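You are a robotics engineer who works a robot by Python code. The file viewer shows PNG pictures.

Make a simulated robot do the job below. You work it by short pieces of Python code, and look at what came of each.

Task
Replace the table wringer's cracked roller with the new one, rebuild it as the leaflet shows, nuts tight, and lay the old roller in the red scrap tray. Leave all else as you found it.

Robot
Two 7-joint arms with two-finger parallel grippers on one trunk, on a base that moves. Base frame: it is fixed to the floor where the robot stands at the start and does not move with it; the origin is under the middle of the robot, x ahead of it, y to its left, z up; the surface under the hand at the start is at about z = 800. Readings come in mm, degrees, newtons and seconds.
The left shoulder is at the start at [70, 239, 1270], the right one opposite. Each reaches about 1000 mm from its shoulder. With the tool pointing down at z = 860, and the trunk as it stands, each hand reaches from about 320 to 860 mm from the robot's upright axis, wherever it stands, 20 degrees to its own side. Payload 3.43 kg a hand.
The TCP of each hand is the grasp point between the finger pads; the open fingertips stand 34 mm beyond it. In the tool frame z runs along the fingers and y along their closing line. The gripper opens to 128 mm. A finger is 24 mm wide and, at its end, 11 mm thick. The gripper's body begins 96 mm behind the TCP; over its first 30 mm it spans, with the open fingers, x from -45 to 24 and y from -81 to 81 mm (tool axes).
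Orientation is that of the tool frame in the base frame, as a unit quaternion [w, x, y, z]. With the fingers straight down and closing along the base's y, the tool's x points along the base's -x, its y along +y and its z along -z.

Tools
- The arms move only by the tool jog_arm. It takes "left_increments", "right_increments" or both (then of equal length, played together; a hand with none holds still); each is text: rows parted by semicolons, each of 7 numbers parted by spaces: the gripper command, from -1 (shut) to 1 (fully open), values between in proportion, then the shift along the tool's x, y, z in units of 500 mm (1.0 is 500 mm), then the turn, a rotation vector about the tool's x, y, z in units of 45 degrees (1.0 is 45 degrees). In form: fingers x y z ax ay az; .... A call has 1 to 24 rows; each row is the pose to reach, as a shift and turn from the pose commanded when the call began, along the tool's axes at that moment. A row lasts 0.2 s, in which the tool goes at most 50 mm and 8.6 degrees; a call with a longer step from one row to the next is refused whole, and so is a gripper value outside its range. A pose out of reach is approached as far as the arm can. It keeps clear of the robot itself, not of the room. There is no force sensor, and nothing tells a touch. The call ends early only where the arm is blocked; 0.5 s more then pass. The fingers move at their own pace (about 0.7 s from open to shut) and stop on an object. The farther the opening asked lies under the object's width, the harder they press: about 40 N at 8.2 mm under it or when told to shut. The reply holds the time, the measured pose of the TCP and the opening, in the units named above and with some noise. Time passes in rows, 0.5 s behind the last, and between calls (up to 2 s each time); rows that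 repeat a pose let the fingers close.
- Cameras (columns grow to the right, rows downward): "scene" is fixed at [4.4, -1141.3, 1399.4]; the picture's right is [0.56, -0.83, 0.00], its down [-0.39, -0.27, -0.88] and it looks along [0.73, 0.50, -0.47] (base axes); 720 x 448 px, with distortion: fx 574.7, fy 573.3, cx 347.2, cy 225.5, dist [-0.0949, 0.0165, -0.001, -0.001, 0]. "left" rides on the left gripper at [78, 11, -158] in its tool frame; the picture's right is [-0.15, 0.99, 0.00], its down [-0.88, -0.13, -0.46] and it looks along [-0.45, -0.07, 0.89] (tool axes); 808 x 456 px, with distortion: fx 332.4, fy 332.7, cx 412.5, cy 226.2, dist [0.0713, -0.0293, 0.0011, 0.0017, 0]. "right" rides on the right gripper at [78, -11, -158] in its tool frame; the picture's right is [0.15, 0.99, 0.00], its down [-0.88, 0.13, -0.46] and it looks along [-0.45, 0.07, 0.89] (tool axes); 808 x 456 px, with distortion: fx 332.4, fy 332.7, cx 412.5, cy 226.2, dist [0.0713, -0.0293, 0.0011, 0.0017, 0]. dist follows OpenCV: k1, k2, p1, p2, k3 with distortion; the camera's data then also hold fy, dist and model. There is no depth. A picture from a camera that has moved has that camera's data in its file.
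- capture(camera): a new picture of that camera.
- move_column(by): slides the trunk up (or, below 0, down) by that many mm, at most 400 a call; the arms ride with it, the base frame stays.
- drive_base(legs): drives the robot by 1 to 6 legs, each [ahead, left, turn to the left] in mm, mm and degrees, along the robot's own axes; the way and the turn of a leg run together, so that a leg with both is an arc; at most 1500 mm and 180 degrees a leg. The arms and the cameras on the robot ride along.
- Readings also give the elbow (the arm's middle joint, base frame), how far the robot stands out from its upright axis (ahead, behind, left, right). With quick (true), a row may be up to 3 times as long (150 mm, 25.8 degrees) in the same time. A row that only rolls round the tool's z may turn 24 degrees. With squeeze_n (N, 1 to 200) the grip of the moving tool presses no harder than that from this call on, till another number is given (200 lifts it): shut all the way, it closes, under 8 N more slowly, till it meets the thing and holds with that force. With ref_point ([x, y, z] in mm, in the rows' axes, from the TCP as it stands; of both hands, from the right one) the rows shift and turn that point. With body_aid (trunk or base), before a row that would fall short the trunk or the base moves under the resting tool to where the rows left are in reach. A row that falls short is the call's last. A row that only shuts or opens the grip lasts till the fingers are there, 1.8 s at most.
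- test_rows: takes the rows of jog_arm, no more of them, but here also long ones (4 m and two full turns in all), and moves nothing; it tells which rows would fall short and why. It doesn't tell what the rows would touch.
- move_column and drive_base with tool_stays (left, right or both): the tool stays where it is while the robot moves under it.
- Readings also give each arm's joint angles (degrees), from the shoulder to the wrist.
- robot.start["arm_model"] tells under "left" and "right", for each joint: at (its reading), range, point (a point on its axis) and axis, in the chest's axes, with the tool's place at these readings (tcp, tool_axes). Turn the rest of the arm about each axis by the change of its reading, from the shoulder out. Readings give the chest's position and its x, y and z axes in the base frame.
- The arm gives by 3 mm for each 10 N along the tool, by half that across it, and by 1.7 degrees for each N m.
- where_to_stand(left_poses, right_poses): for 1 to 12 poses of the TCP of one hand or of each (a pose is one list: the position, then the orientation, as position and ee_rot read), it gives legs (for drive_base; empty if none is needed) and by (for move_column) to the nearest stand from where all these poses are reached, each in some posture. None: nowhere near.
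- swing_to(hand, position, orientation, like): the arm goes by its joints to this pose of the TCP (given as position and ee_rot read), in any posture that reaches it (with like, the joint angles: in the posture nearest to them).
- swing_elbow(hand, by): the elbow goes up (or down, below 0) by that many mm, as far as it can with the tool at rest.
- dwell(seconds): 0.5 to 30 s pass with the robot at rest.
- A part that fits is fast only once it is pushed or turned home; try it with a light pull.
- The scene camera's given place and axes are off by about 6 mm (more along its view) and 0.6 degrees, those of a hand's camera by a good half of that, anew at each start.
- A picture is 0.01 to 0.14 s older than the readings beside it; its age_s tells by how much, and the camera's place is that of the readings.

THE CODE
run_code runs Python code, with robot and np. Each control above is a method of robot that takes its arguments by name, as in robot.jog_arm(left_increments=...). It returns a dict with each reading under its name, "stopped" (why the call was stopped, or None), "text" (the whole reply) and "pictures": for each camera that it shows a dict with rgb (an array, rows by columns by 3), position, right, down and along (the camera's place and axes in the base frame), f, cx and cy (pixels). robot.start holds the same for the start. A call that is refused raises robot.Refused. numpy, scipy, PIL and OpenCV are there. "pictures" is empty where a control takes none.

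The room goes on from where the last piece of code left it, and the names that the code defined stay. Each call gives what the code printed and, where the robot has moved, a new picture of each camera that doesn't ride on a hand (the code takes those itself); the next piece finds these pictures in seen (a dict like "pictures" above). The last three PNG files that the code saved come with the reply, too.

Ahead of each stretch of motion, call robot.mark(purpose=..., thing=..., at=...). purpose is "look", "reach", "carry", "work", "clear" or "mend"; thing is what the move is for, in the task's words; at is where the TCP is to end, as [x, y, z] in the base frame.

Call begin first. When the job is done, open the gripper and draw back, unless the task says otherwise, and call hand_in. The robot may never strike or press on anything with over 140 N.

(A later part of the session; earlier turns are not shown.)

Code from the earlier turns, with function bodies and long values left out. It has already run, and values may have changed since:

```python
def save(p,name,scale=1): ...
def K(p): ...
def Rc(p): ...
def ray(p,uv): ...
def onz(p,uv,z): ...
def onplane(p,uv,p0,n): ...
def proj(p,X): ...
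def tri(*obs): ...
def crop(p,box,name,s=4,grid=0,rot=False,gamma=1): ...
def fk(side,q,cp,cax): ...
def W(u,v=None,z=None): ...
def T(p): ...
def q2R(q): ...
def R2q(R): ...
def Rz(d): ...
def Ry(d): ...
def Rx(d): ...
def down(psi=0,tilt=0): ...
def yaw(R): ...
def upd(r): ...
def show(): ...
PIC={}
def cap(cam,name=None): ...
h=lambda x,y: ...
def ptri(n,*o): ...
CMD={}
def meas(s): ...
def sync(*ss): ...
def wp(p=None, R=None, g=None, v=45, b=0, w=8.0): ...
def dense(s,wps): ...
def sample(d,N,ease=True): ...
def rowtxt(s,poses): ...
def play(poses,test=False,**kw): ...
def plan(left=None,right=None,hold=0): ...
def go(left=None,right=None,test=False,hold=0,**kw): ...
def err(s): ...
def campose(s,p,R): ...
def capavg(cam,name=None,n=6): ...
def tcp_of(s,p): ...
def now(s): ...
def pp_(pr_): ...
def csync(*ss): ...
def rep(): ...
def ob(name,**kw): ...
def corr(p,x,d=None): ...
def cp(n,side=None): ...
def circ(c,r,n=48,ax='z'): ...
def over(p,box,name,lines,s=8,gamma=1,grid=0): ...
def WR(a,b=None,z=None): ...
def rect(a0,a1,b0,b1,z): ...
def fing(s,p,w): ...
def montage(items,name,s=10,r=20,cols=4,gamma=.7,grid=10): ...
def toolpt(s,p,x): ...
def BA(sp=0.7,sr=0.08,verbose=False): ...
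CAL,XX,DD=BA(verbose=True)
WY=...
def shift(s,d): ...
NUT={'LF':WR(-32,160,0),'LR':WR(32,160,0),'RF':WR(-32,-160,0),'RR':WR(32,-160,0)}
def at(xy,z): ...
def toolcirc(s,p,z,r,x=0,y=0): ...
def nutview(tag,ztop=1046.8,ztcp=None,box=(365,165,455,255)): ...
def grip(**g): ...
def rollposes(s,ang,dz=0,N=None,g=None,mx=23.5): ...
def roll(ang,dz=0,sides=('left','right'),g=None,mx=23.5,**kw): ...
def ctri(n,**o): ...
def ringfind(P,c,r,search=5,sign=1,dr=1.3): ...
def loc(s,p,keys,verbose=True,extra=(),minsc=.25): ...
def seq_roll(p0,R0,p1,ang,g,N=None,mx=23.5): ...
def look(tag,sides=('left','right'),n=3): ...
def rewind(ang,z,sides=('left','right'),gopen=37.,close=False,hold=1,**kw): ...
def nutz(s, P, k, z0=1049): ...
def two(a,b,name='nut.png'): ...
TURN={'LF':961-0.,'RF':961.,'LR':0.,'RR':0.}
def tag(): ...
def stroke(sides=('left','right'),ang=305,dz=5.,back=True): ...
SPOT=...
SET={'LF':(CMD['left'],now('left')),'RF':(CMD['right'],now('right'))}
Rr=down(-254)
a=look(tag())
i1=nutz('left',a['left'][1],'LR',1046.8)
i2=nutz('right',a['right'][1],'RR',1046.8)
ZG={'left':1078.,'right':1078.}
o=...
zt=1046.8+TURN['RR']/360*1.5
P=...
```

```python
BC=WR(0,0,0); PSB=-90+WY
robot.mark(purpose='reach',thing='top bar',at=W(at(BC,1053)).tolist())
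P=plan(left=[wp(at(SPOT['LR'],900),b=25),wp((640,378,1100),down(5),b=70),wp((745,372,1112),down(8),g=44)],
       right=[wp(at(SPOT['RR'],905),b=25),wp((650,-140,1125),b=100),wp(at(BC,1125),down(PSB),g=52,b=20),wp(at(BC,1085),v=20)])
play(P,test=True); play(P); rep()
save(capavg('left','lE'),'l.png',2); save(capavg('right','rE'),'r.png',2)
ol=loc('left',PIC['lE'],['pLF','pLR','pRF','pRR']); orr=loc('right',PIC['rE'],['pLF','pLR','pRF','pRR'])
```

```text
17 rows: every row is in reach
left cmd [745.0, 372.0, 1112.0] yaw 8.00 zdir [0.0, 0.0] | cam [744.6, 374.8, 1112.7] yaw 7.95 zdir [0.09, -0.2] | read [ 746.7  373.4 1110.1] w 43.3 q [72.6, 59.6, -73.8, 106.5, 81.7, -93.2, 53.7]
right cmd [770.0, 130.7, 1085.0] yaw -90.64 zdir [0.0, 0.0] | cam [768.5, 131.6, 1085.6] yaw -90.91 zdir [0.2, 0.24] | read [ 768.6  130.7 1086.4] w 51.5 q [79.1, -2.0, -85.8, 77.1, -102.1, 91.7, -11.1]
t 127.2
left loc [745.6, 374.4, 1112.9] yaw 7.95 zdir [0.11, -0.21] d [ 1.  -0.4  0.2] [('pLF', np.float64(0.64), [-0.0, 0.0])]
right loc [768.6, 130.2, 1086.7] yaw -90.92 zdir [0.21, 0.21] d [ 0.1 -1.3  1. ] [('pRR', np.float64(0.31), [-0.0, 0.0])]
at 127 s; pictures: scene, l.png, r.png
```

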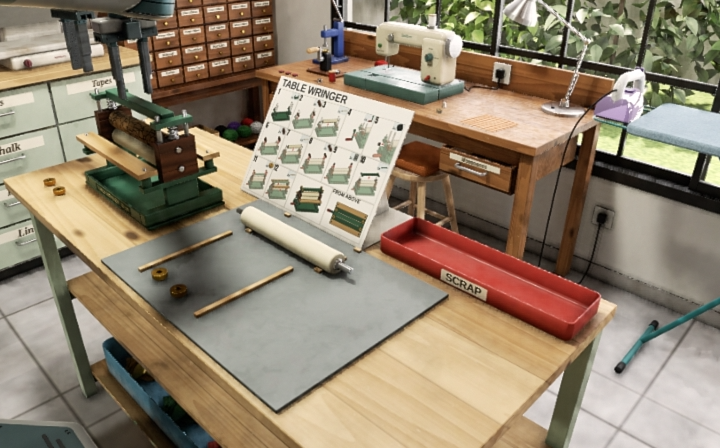

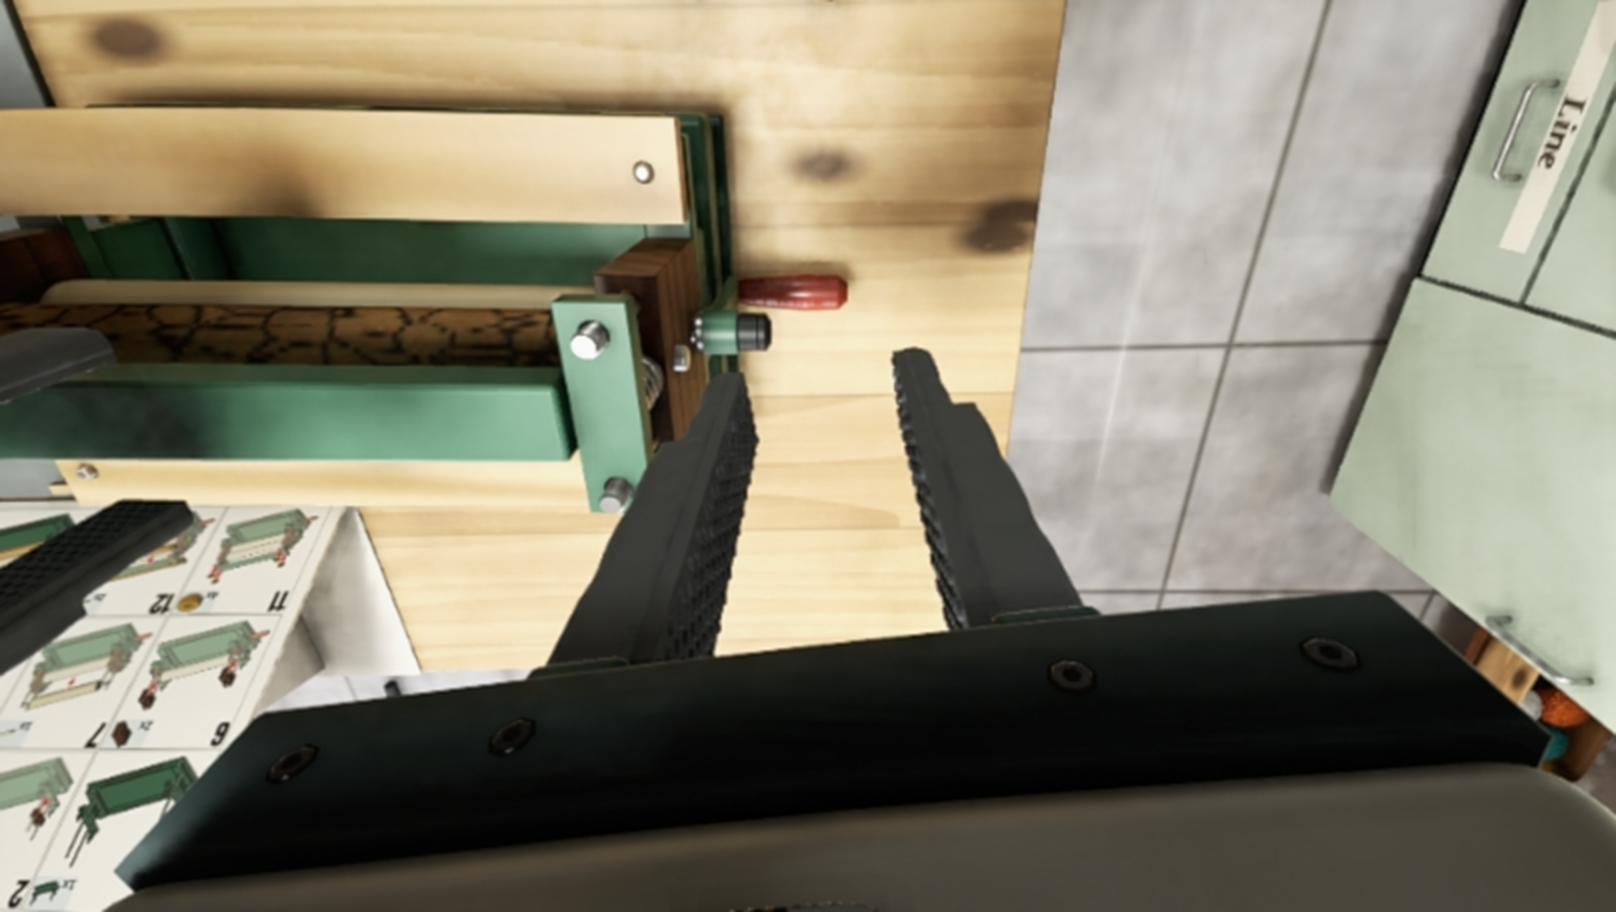

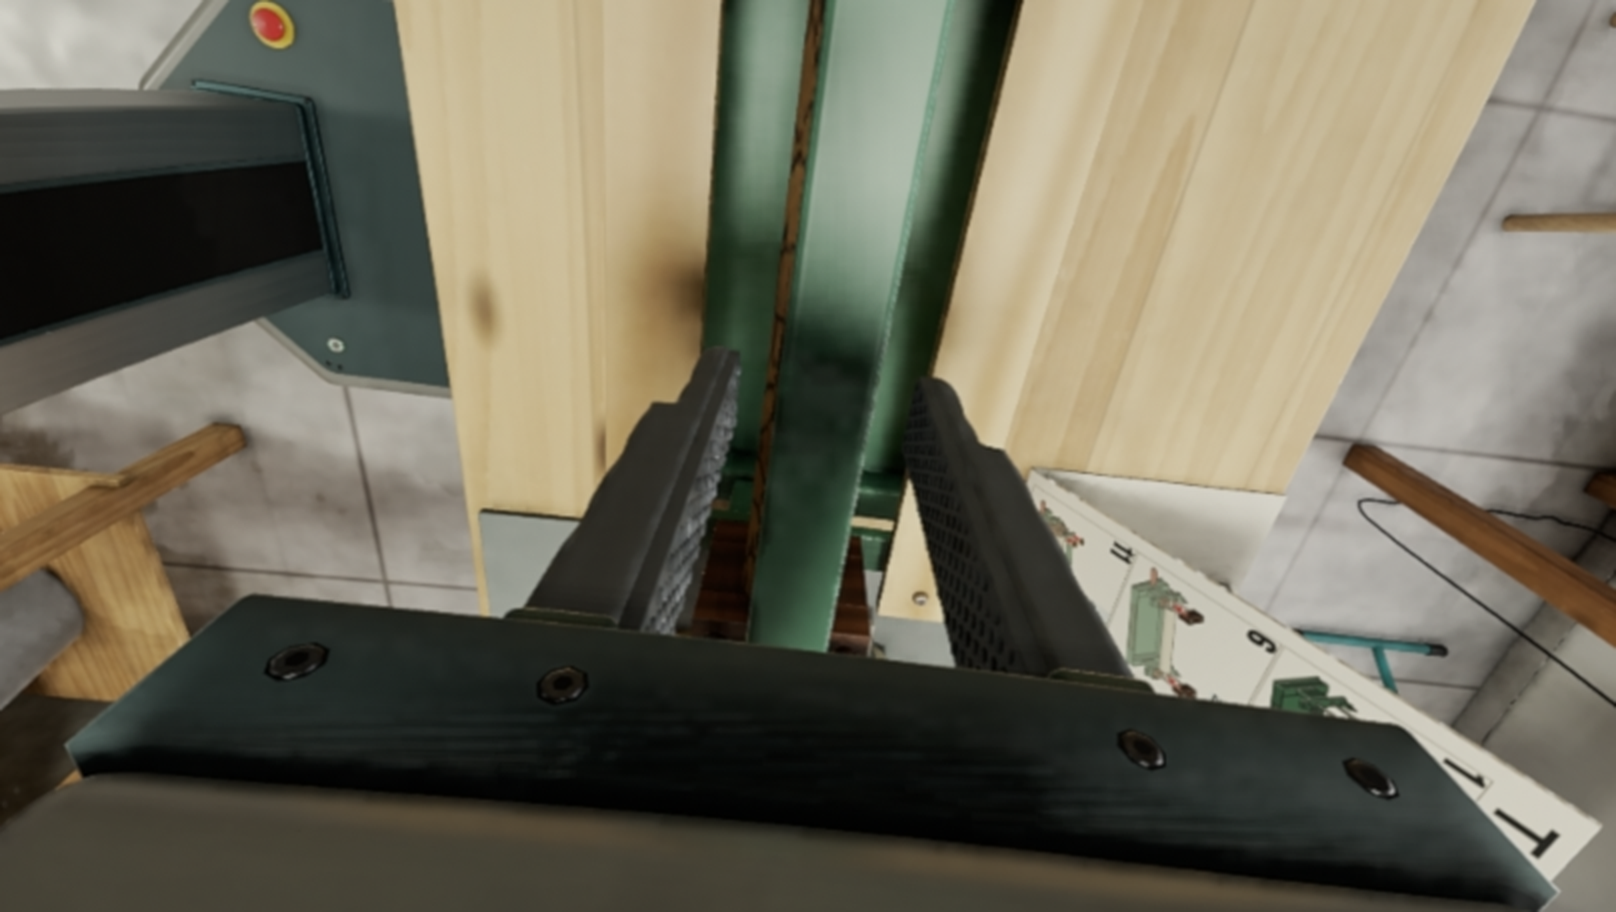

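```python
def line(a,b,n=30): return np.linspace(np.array(a,float),np.array(b,float),n)
BARG=(np.array([BC[0]+1.2,BC[1],1052.]),PSB+.2)
go(right=[wp(BARG[0],down(BARG[1]),g=46,v=14)],hold=1); rep()
p=capavg('right','rF'); P=corr(p,CAL['r'])
over(P,(330,0,520,330),'a.png',[WR(line((-15,-150,1041),(-15,150,1041))),WR(line((15,-150,1041),(15,150,1041)))],4)
grip(right=0); rep(); capavg('right','rG'); capavg('left','lG'); BAR0=now('right')
robot.mark(purpose='carry',thing='top bar',at=W(742,-290,850).tolist())
go(right=[wp(BARG[0]+[0,0,32],v=7)]); rep()
save(capavg('left','lH'),'l.png',2); capavg('right','rH')
crop(cap('scene'),(70,60,240,170),'b.png',8)
```

```text
left cmd [745.0, 372.0, 1112.0] yaw 8.00 zdir [0.0, 0.0] | cam [744.6, 374.8, 1112.7] yaw 7.94 zdir [0.09, -0.21] | read [ 746.7  373.3 1110.1] w 43.3 q [72.6, 59.6, -73.8, 106.5, 81.7, -93.2, 53.7]
right cmd [771.2, 130.7, 1052.0] yaw -90.44 zdir [0.0, 0.0] | cam [770.8, 130.4, 1053.5] yaw -90.75 zdir [-0.01, 0.01] | read [ 769.4  129.2 1052.4] w 46.3 q [76.8, -2.4, -87.5, 75.1, -103.8, 89.5, -12.4]
t 128.4
left cmd [745.0, 372.0, 1112.0] yaw 8.00 zdir [0.0, 0.0] | cam [744.4, 375.1, 1112.7] yaw 7.96 zdir [0.1, -0.21] | read [ 746.5  373.6 1110.1] w 43.3 q [72.6, 59.6, -73.8, 106.5, 81.7, -93.2, 53.7]
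right cmd [771.2, 130.7, 1052.0] yaw -90.44 zdir [0.0, 0.0] | cam [769.6, 130.5, 1052.6] yaw -90.70 zdir [0.25, -0.0] | read [ 769.4  131.5 1052.7] w 31.8 q [76.8, -2.4, -87.6, 75.3, -104.0, 89.3, -12.2]
t 129.6
left cmd [745.0, 372.0, 1112.0] yaw 8.00 zdir [0.0, 0.0] | cam [744.9, 374.7, 1112.7] yaw 7.93 zdir [0.08, -0.21] | read [ 746.9  373.2 1110.1] w 43.3 q [72.6, 59.6, -73.8, 106.6, 81.7, -93.2, 53.8]
right cmd [771.2, 130.7, 1084.0] yaw -90.44 zdir [0.0, 0.0] | cam [770.9, 130.2, 1084.0] yaw -90.65 zdir [0.3, 0.4] | read [ 770.7  129.4 1083.1] w 31.8 q [79.2, -1.9, -86.0, 77.0, -102.1, 91.2, -11.4]
t 131.2
at 131 s; pictures: scene, a.png, l.png, b.png
```

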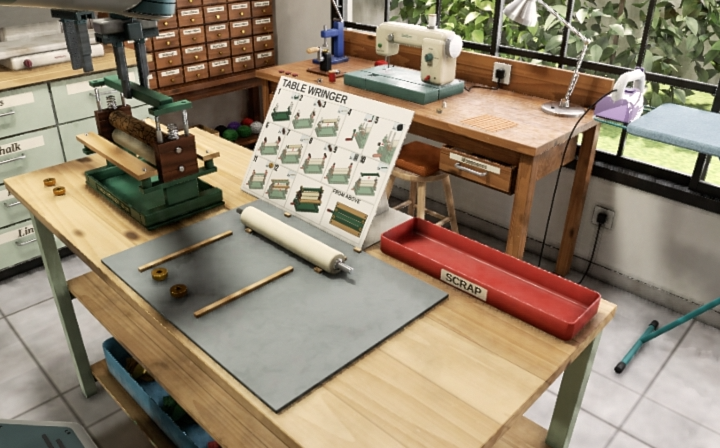

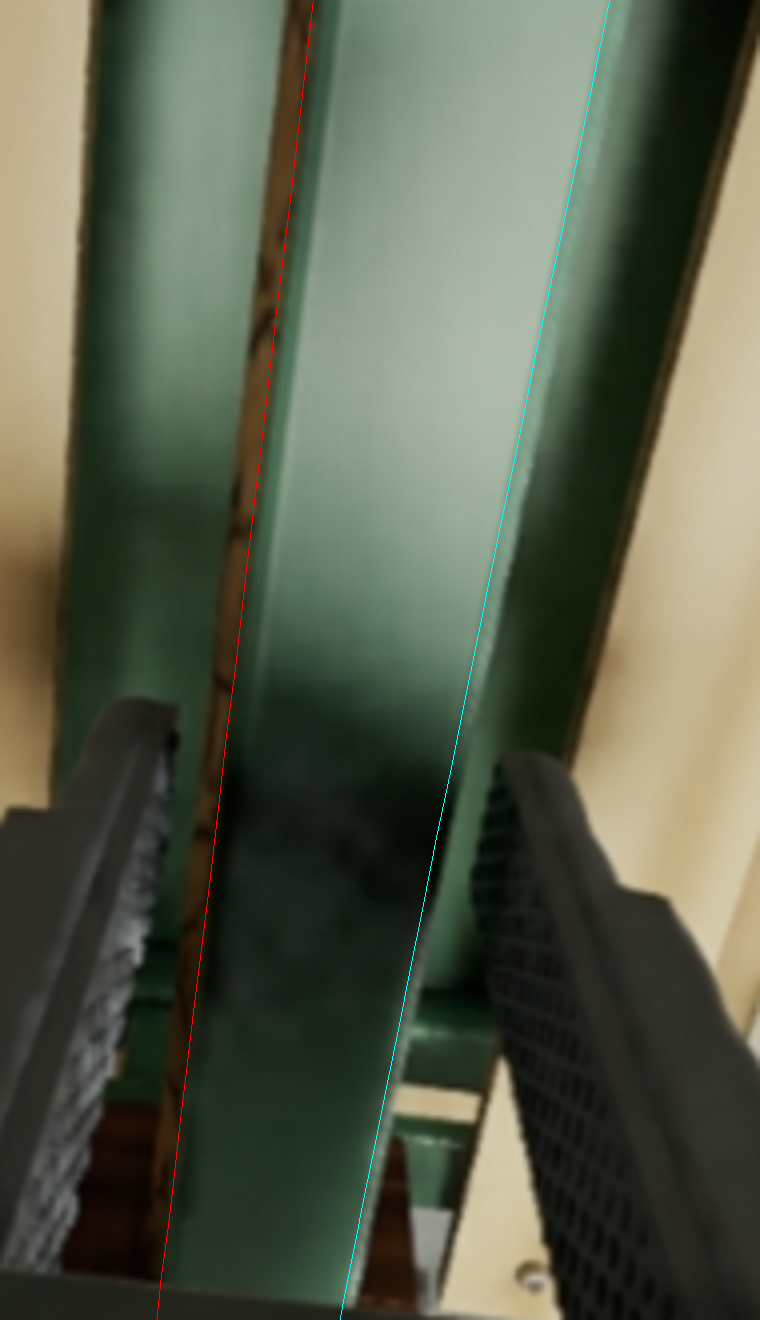

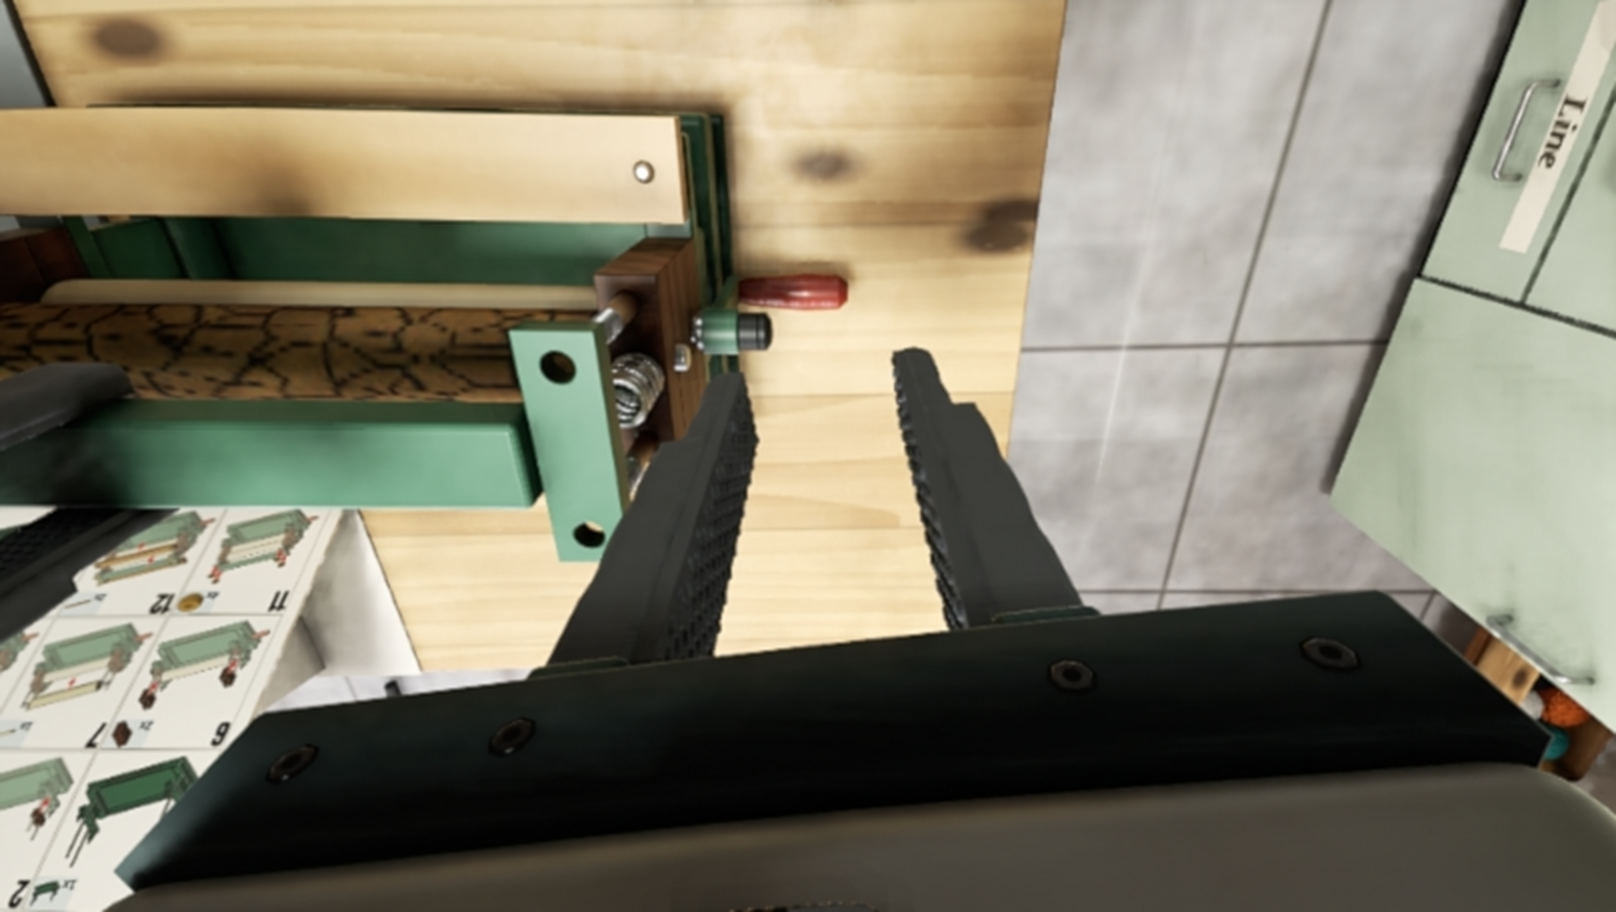

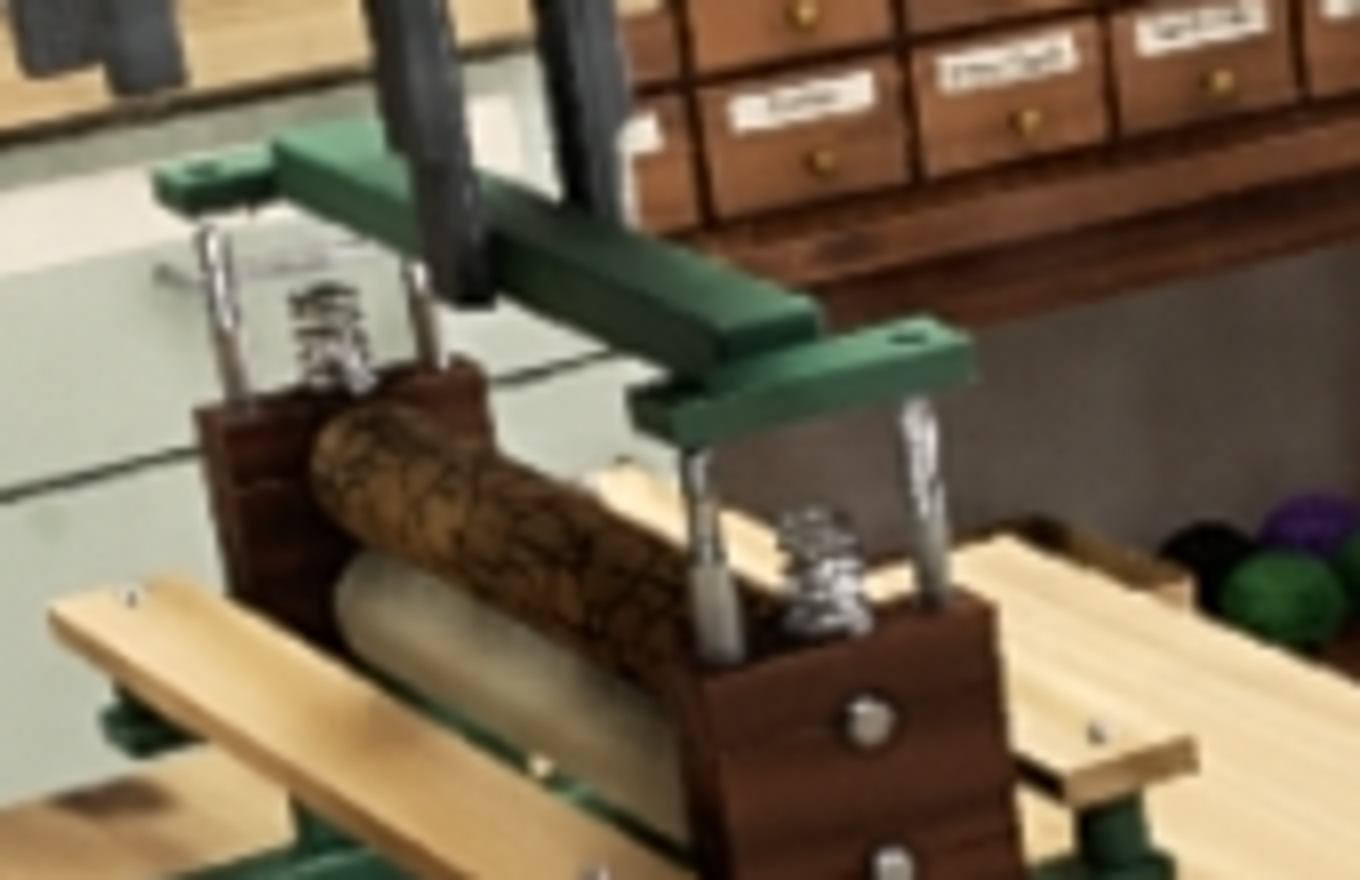

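```python
PIC['rA']['x']=0
print(ctri('b1n',rA=h(788,224),r1=h(856,116),r5=h(1200,131)),ctri('b1f',rA=h(1531,326),r3=h(832,427),r4=h(1070,213),r7=h(1097,301)))
SPL=WR(0,160,0); SPR=WR(0,-160,0); BARS=np.array([735,-290,0.])
P=plan(right=[wp(BARG[0]+[0,-15,50],b=12,v=25),wp((738,-275,1090),b=45,v=42),wp(at(BARS,858),v=36)],
       left=[wp((760,330,1112),down(3),b=30),wp(at(SPL,1095),down(WY),g=42,b=10),wp(at(SPL,1068))])
play(P,test=True); play(P); rep()
save(capavg('left','lI'),'l.png',2); save(capavg('right','rI'),'r.png',2)
ol=loc('left',PIC['lI'],['pLF','pLR','pRF','pRR'])
```

```text
b1n [ 574.7 -192.2  815.8] wr [-191.7 -325.1  815.8] [0.5 0.7 0.4]
b1f [ 788.  -189.4  814.8] wr [  21.5 -319.9  814.8] [0.2 0.8 0.4 1.3]
[ 574.7 -192.2  815.8] [ 788.  -189.4  814.8]
18 rows: every row is in reach
left cmd [771.8, 290.7, 1068.0] yaw -0.64 zdir [0.0, 0.0] | cam [771.5, 292.3, 1069.4] yaw -0.80 zdir [0.04, -0.23] | read [ 774.   290.1 1067.8] w 42.6 q [70.7, 49.0, -76.7, 102.6, 77.3, -90.9, 51.6]
right cmd [735.0, -290.0, 858.0] yaw -90.44 zdir [0.0, 0.0] | cam [734.3, -289.0, 855.7] yaw -90.58 zdir [0.17, 0.22] | read [ 735.1 -291.   855.4] w 31.8 q [58.2, 44.5, -90.4, 93.1, -115.4, 68.9, -36.4]
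t 136.0
left loc [772.4, 291.2, 1069.5] yaw -0.80 zdir [0.05, -0.25] d [ 0.9 -1.1  0. ] [('pLF', np.float64(0.74), [-0.0, 0.0])]
at 136 s; pictures: scene, l.png, r.png
```

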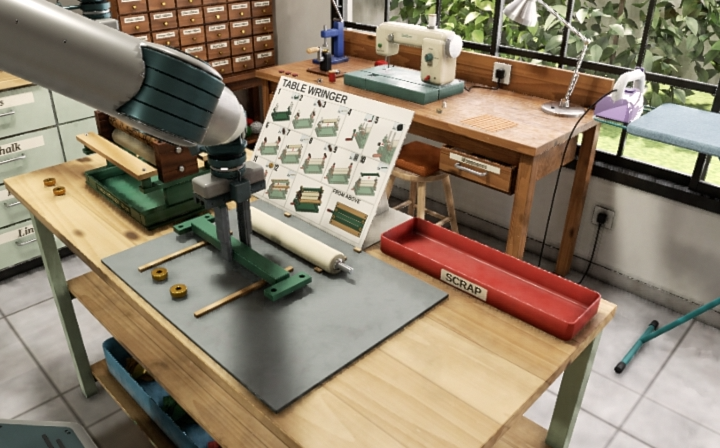

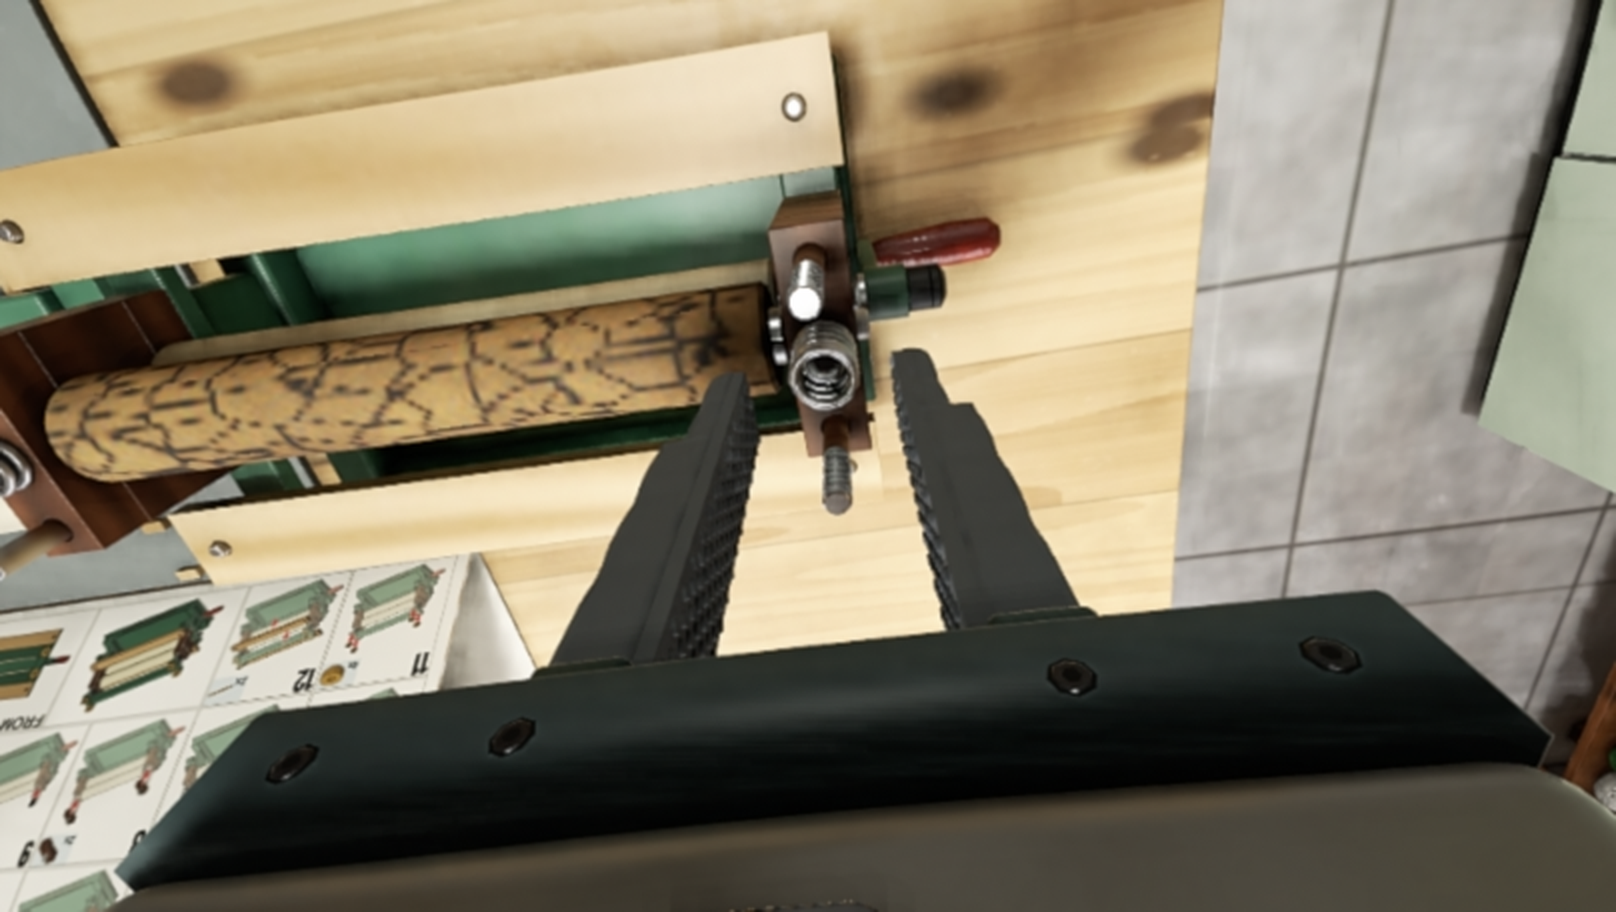

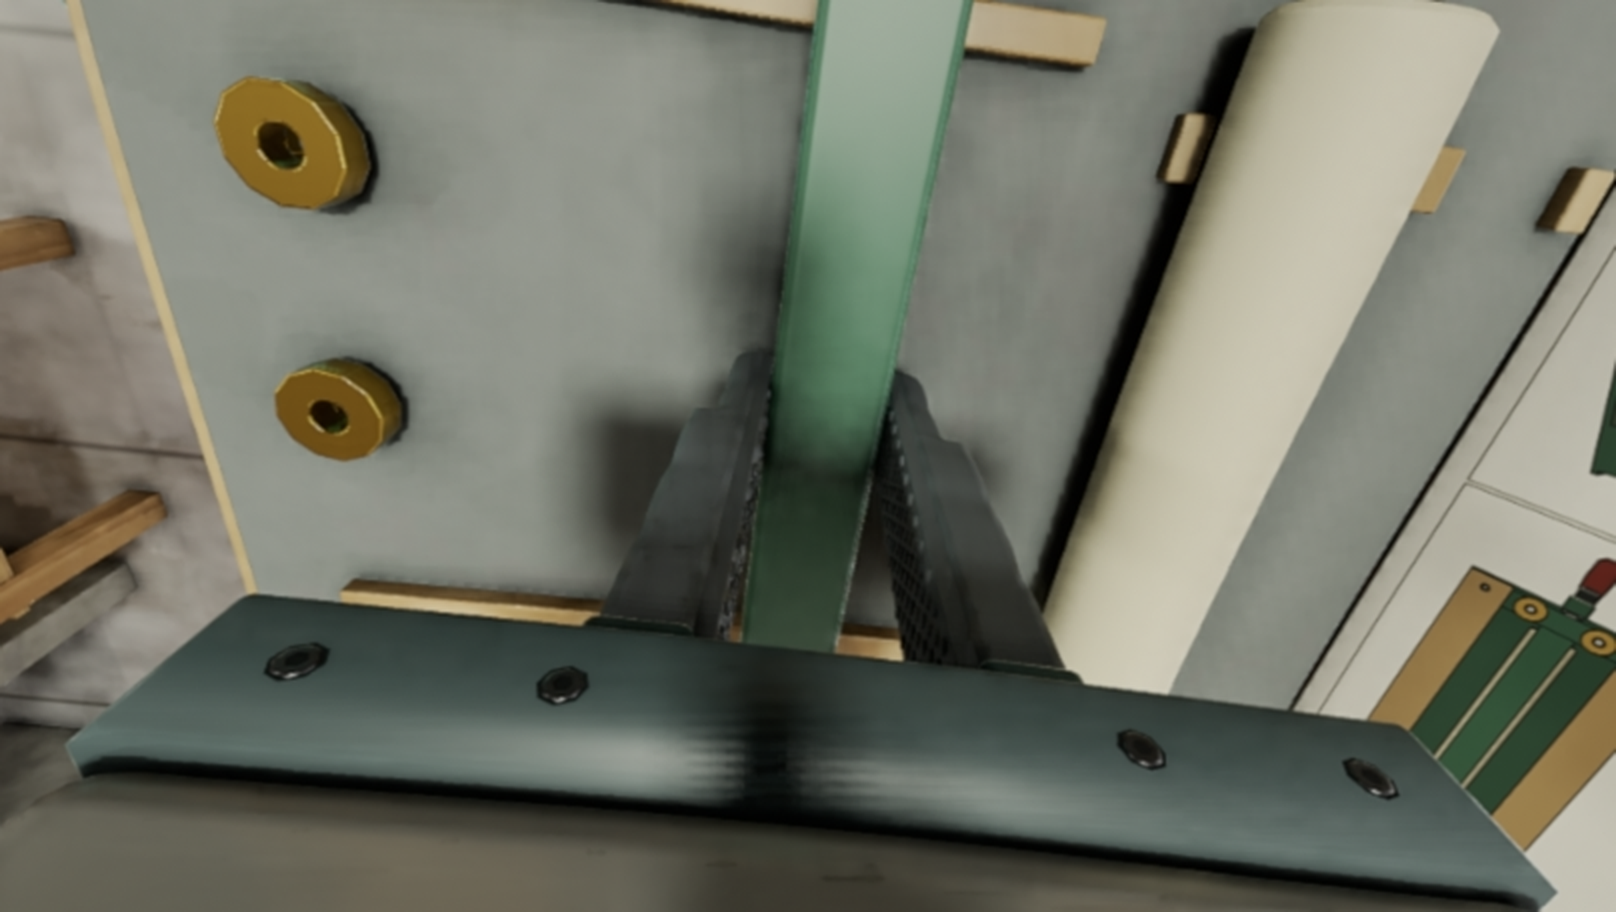

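```python
LOCL=ol
lines=[circ(at(SPL,1021),11),circ(at(SPL,989),11),rect(-44,44,148,172,988),circ(at(NUT['LF'],1046.3),4),circ(at(NUT['LR'],1046.3),4),circ(at(NUT['LF'],988),5)]
over(ol[1],(360,85,470,270),'a.png',lines,7,gamma=.6)
go(right=[wp(at(BARS,848.3),v=4)],left=[wp(at(SPL+[-.5,-.4,0],1034),v=14)]); rep()
capavg('right','rJ')
robot.mark(purpose='clear',thing='top bar',at=W(735,-290,900).tolist())
grip(right=46); rep(); SET['bar']=(CMD['right'],now('right'))
capavg('right','rK'); p=capavg('left','lK'); ol=loc('left',p,['pLF','pLR','pRF','pRR'])
over(ol[1],(360,85,470,290),'b.png',lines,7,gamma=.6)
crop(cap('scene'),(150,190,340,320),'c.png',7)
```

```text
left cmd [771.3, 290.3, 1034.0] yaw -0.64 zdir [0.0, 0.0] | cam [771.5, 290.9, 1033.8] yaw -0.71 zdir [-0.04, -0.33] | read [ 770.8  292.7 1032.2] w 42.6 q [67.7, 48.6, -77.6, 101.3, 74.8, -88.1, 50.9]
right cmd [735.0, -290.0, 848.3] yaw -90.44 zdir [0.0, 0.0] | cam [735.9, -290.3, 848.3] yaw -90.68 zdir [0.09, 0.04] | read [ 736.3 -289.7  848.4] w 31.8 q [57.8, 44.0, -90.5, 91.9, -115.4, 68.4, -36.9]
t 137.4
left cmd [771.3, 290.3, 1034.0] yaw -0.64 zdir [0.0, 0.0] | cam [771.4, 291.0, 1033.9] yaw -0.71 zdir [-0.01, -0.34] | read [ 770.7  292.7 1032.2] w 42.6 q [67.7, 48.6, -77.6, 101.3, 74.8, -88.1, 50.9]
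right cmd [735.0, -290.0, 848.3] yaw -90.44 zdir [0.0, 0.0] | cam [734.7, -290.8, 847.3] yaw -90.67 zdir [0.3, 0.31] | read [ 735.4 -290.5  847.6] w 45.7 q [57.6, 44.2, -90.4, 92.0, -115.6, 67.9, -36.9]
t 137.9
left loc [770.7, 292.4, 1033.8] yaw -0.71 zdir [-0.02, -0.32] d [-0.6  1.4 -0.1] [('pLF', np.float64(0.77), [0.0, -0.0])]
at 138 s; pictures: scene, a.png, b.png, c.png
```

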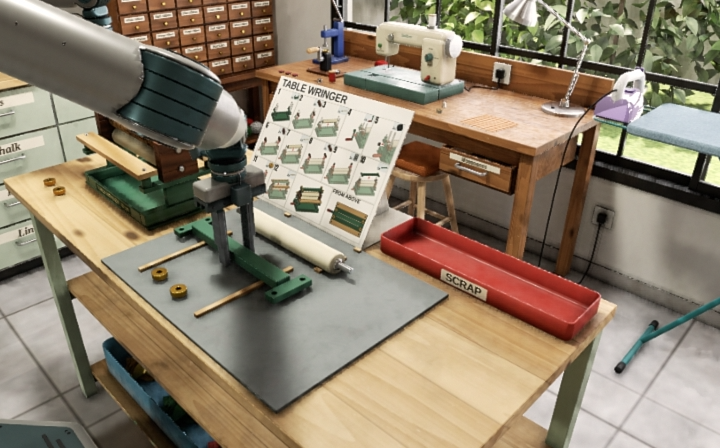

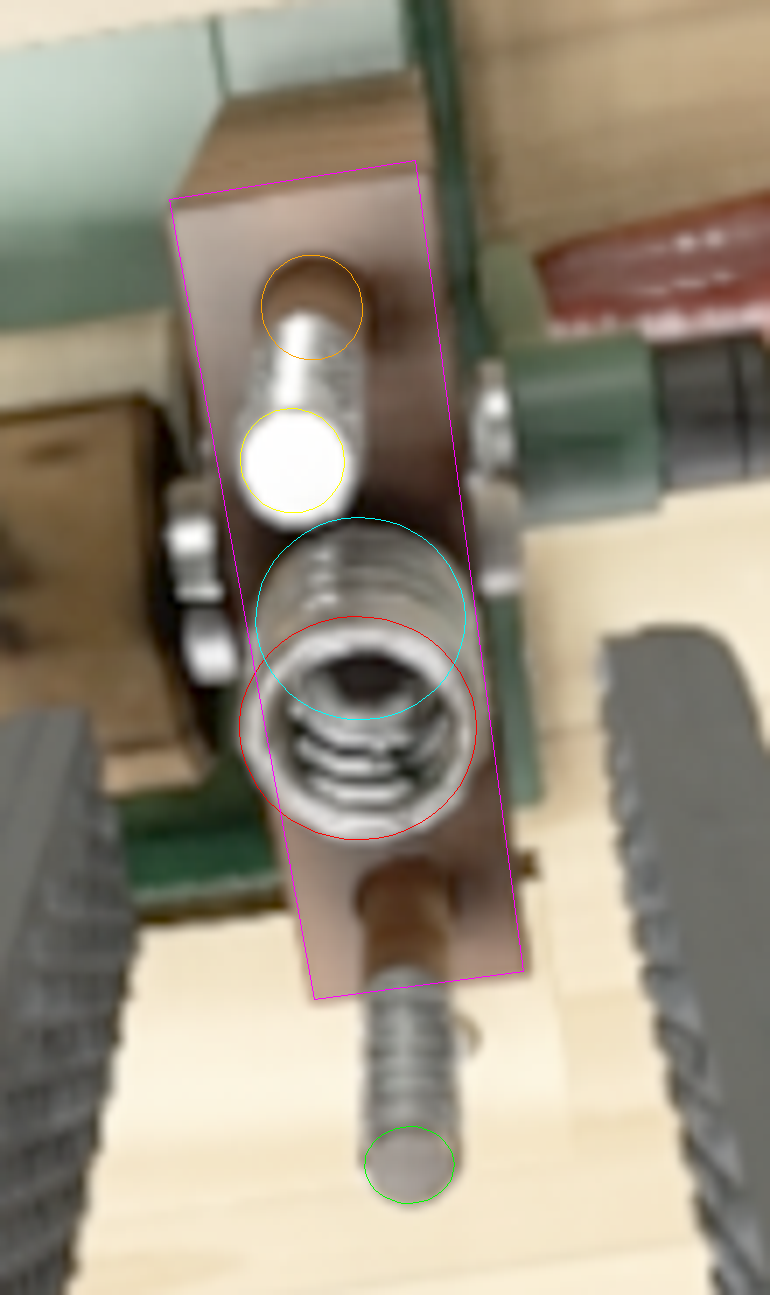

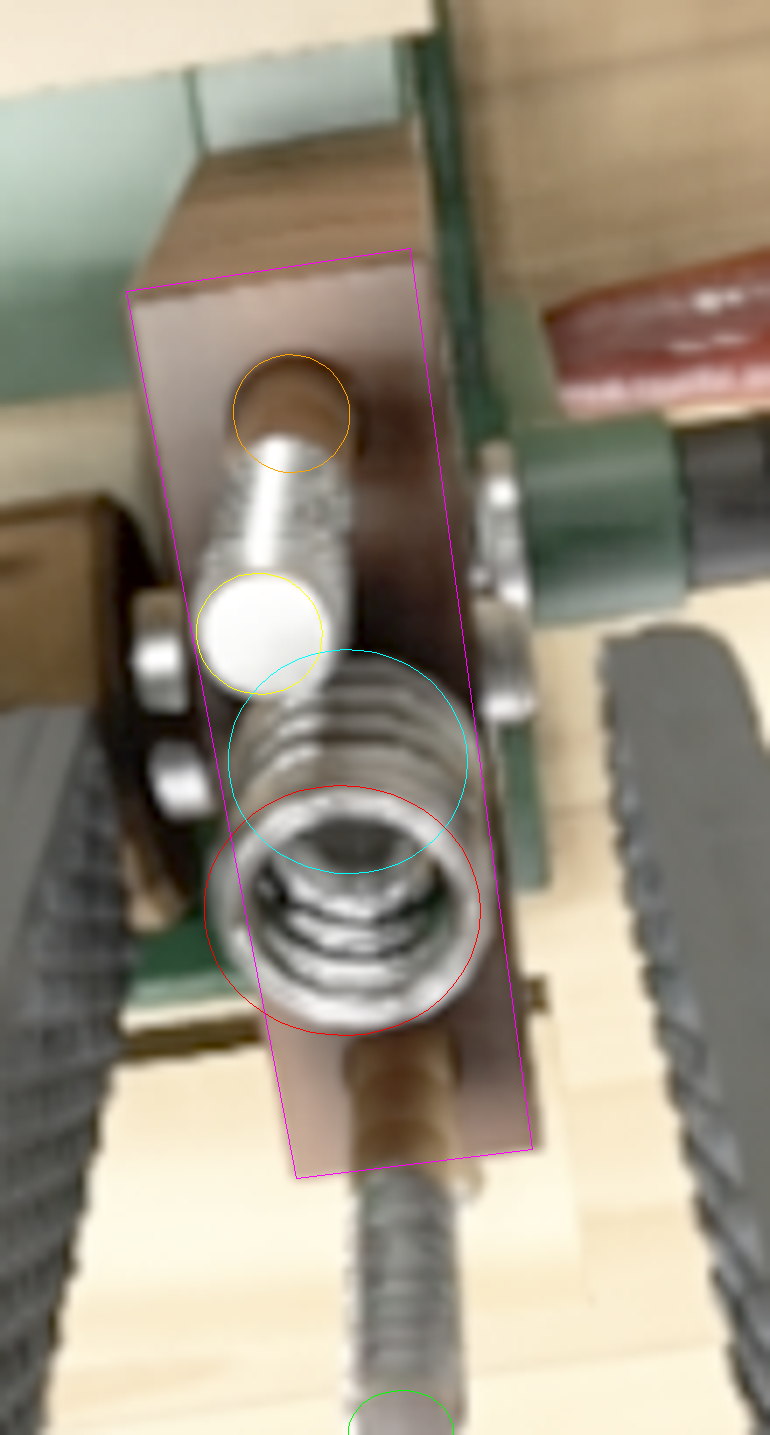

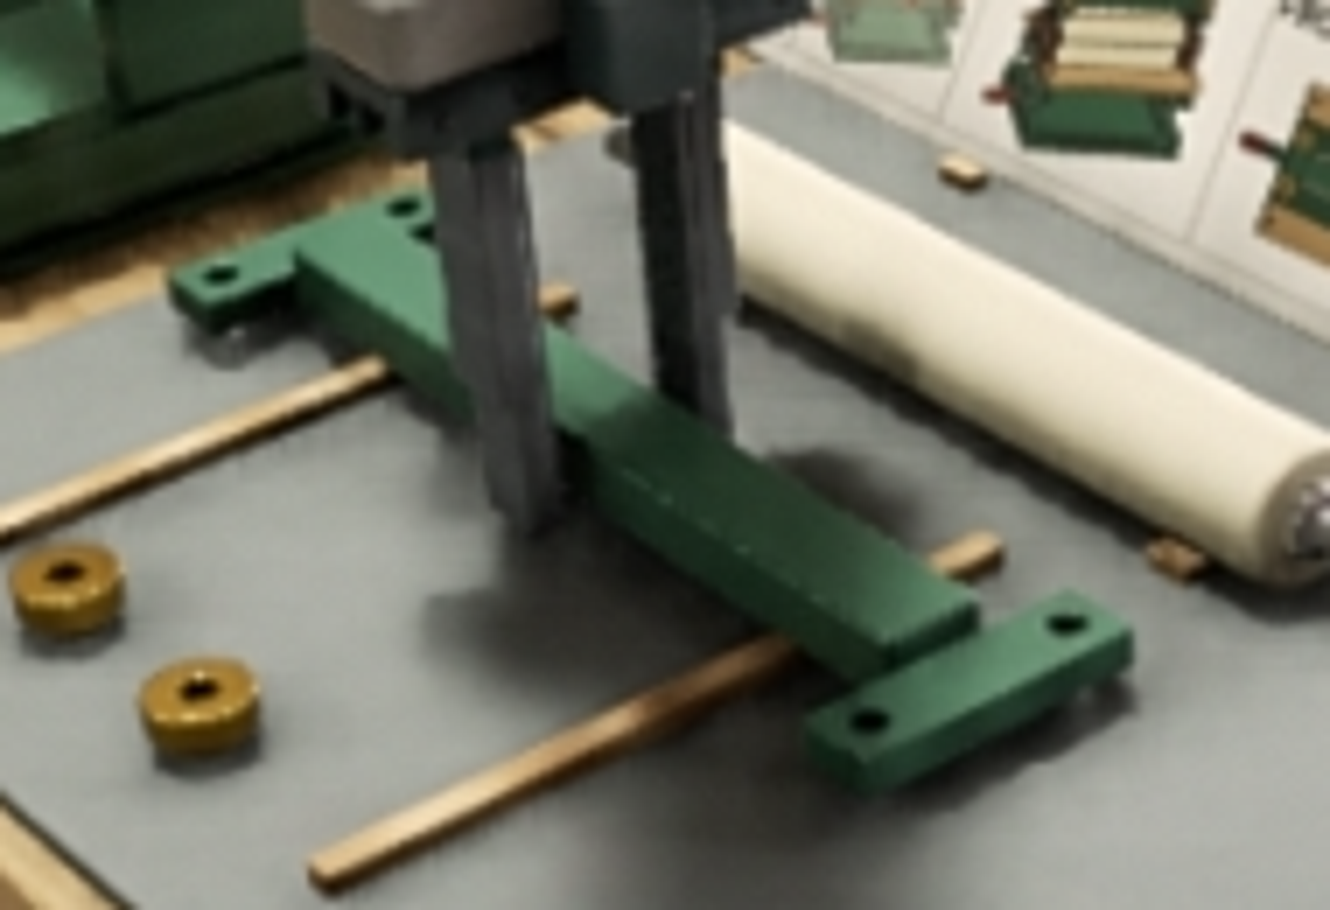

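```python
robot.mark(purpose='reach',thing='springs',at=W(at(SPR,1034)).tolist())
shift('left',(-.2,1.2,0))
P=plan(right=[wp(at(BARS,900),b=25),wp((745,-170,1100),down(-35),b=70),wp(at(SPR,1100),down(WY-3),g=42,b=15),wp(at(SPR,1060),down(WY),v=20)],
       left=[wp(at(SPL,1034))])
play(P,test=True); play(P); rep()
p=capavg('right','rL'); orr=loc('right',p,['pLF','pLR','pRF','pRR'])
def endlines(sg):
    C=WR(0,160*sg,0); return [circ(at(C,1020),11),circ(at(C,989),11),rect(-44,44,148*sg,172*sg,988.5),circ(WR(-32,160*sg,1046.3),4),circ(WR(32,160*sg,1046.3),4),circ(WR(-32,160*sg,988.5),5)]
over(orr[1],(350,85,470,290),'b.png',endlines(-1),7,gamma=.6); save(p,'r.png',2)
```

```text
15 rows: every row is in reach
left cmd [771.8, 290.7, 1034.0] yaw -0.64 zdir [0.0, 0.0] | cam [772.3, 291.0, 1034.1] yaw -0.70 zdir [-0.12, -0.3] | read [ 773.3  290.1 1031.5] w 42.6 q [67.8, 48.2, -77.5, 101.2, 74.7, -88.2, 51.1]
right cmd [768.2, -29.2, 1060.0] yaw -0.64 zdir [0.0, 0.0] | cam [769.4, -28.3, 1058.9] yaw -0.71 zdir [0.09, 0.09] | read [ 768.7  -29.4 1060.5] w 41.9 q [80.2, 18.6, -91.6, 94.8, -100.1, 85.8, -103.1]
t 142.5
right loc [768.0, -28.6, 1058.9] yaw -0.71 zdir [0.07, 0.09] d [-1.3 -0.3 -0. ] [('pRF', np.float64(0.68), [-0.0, -0.0])]
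at 143 s; pictures: scene, b.png, r.png
```

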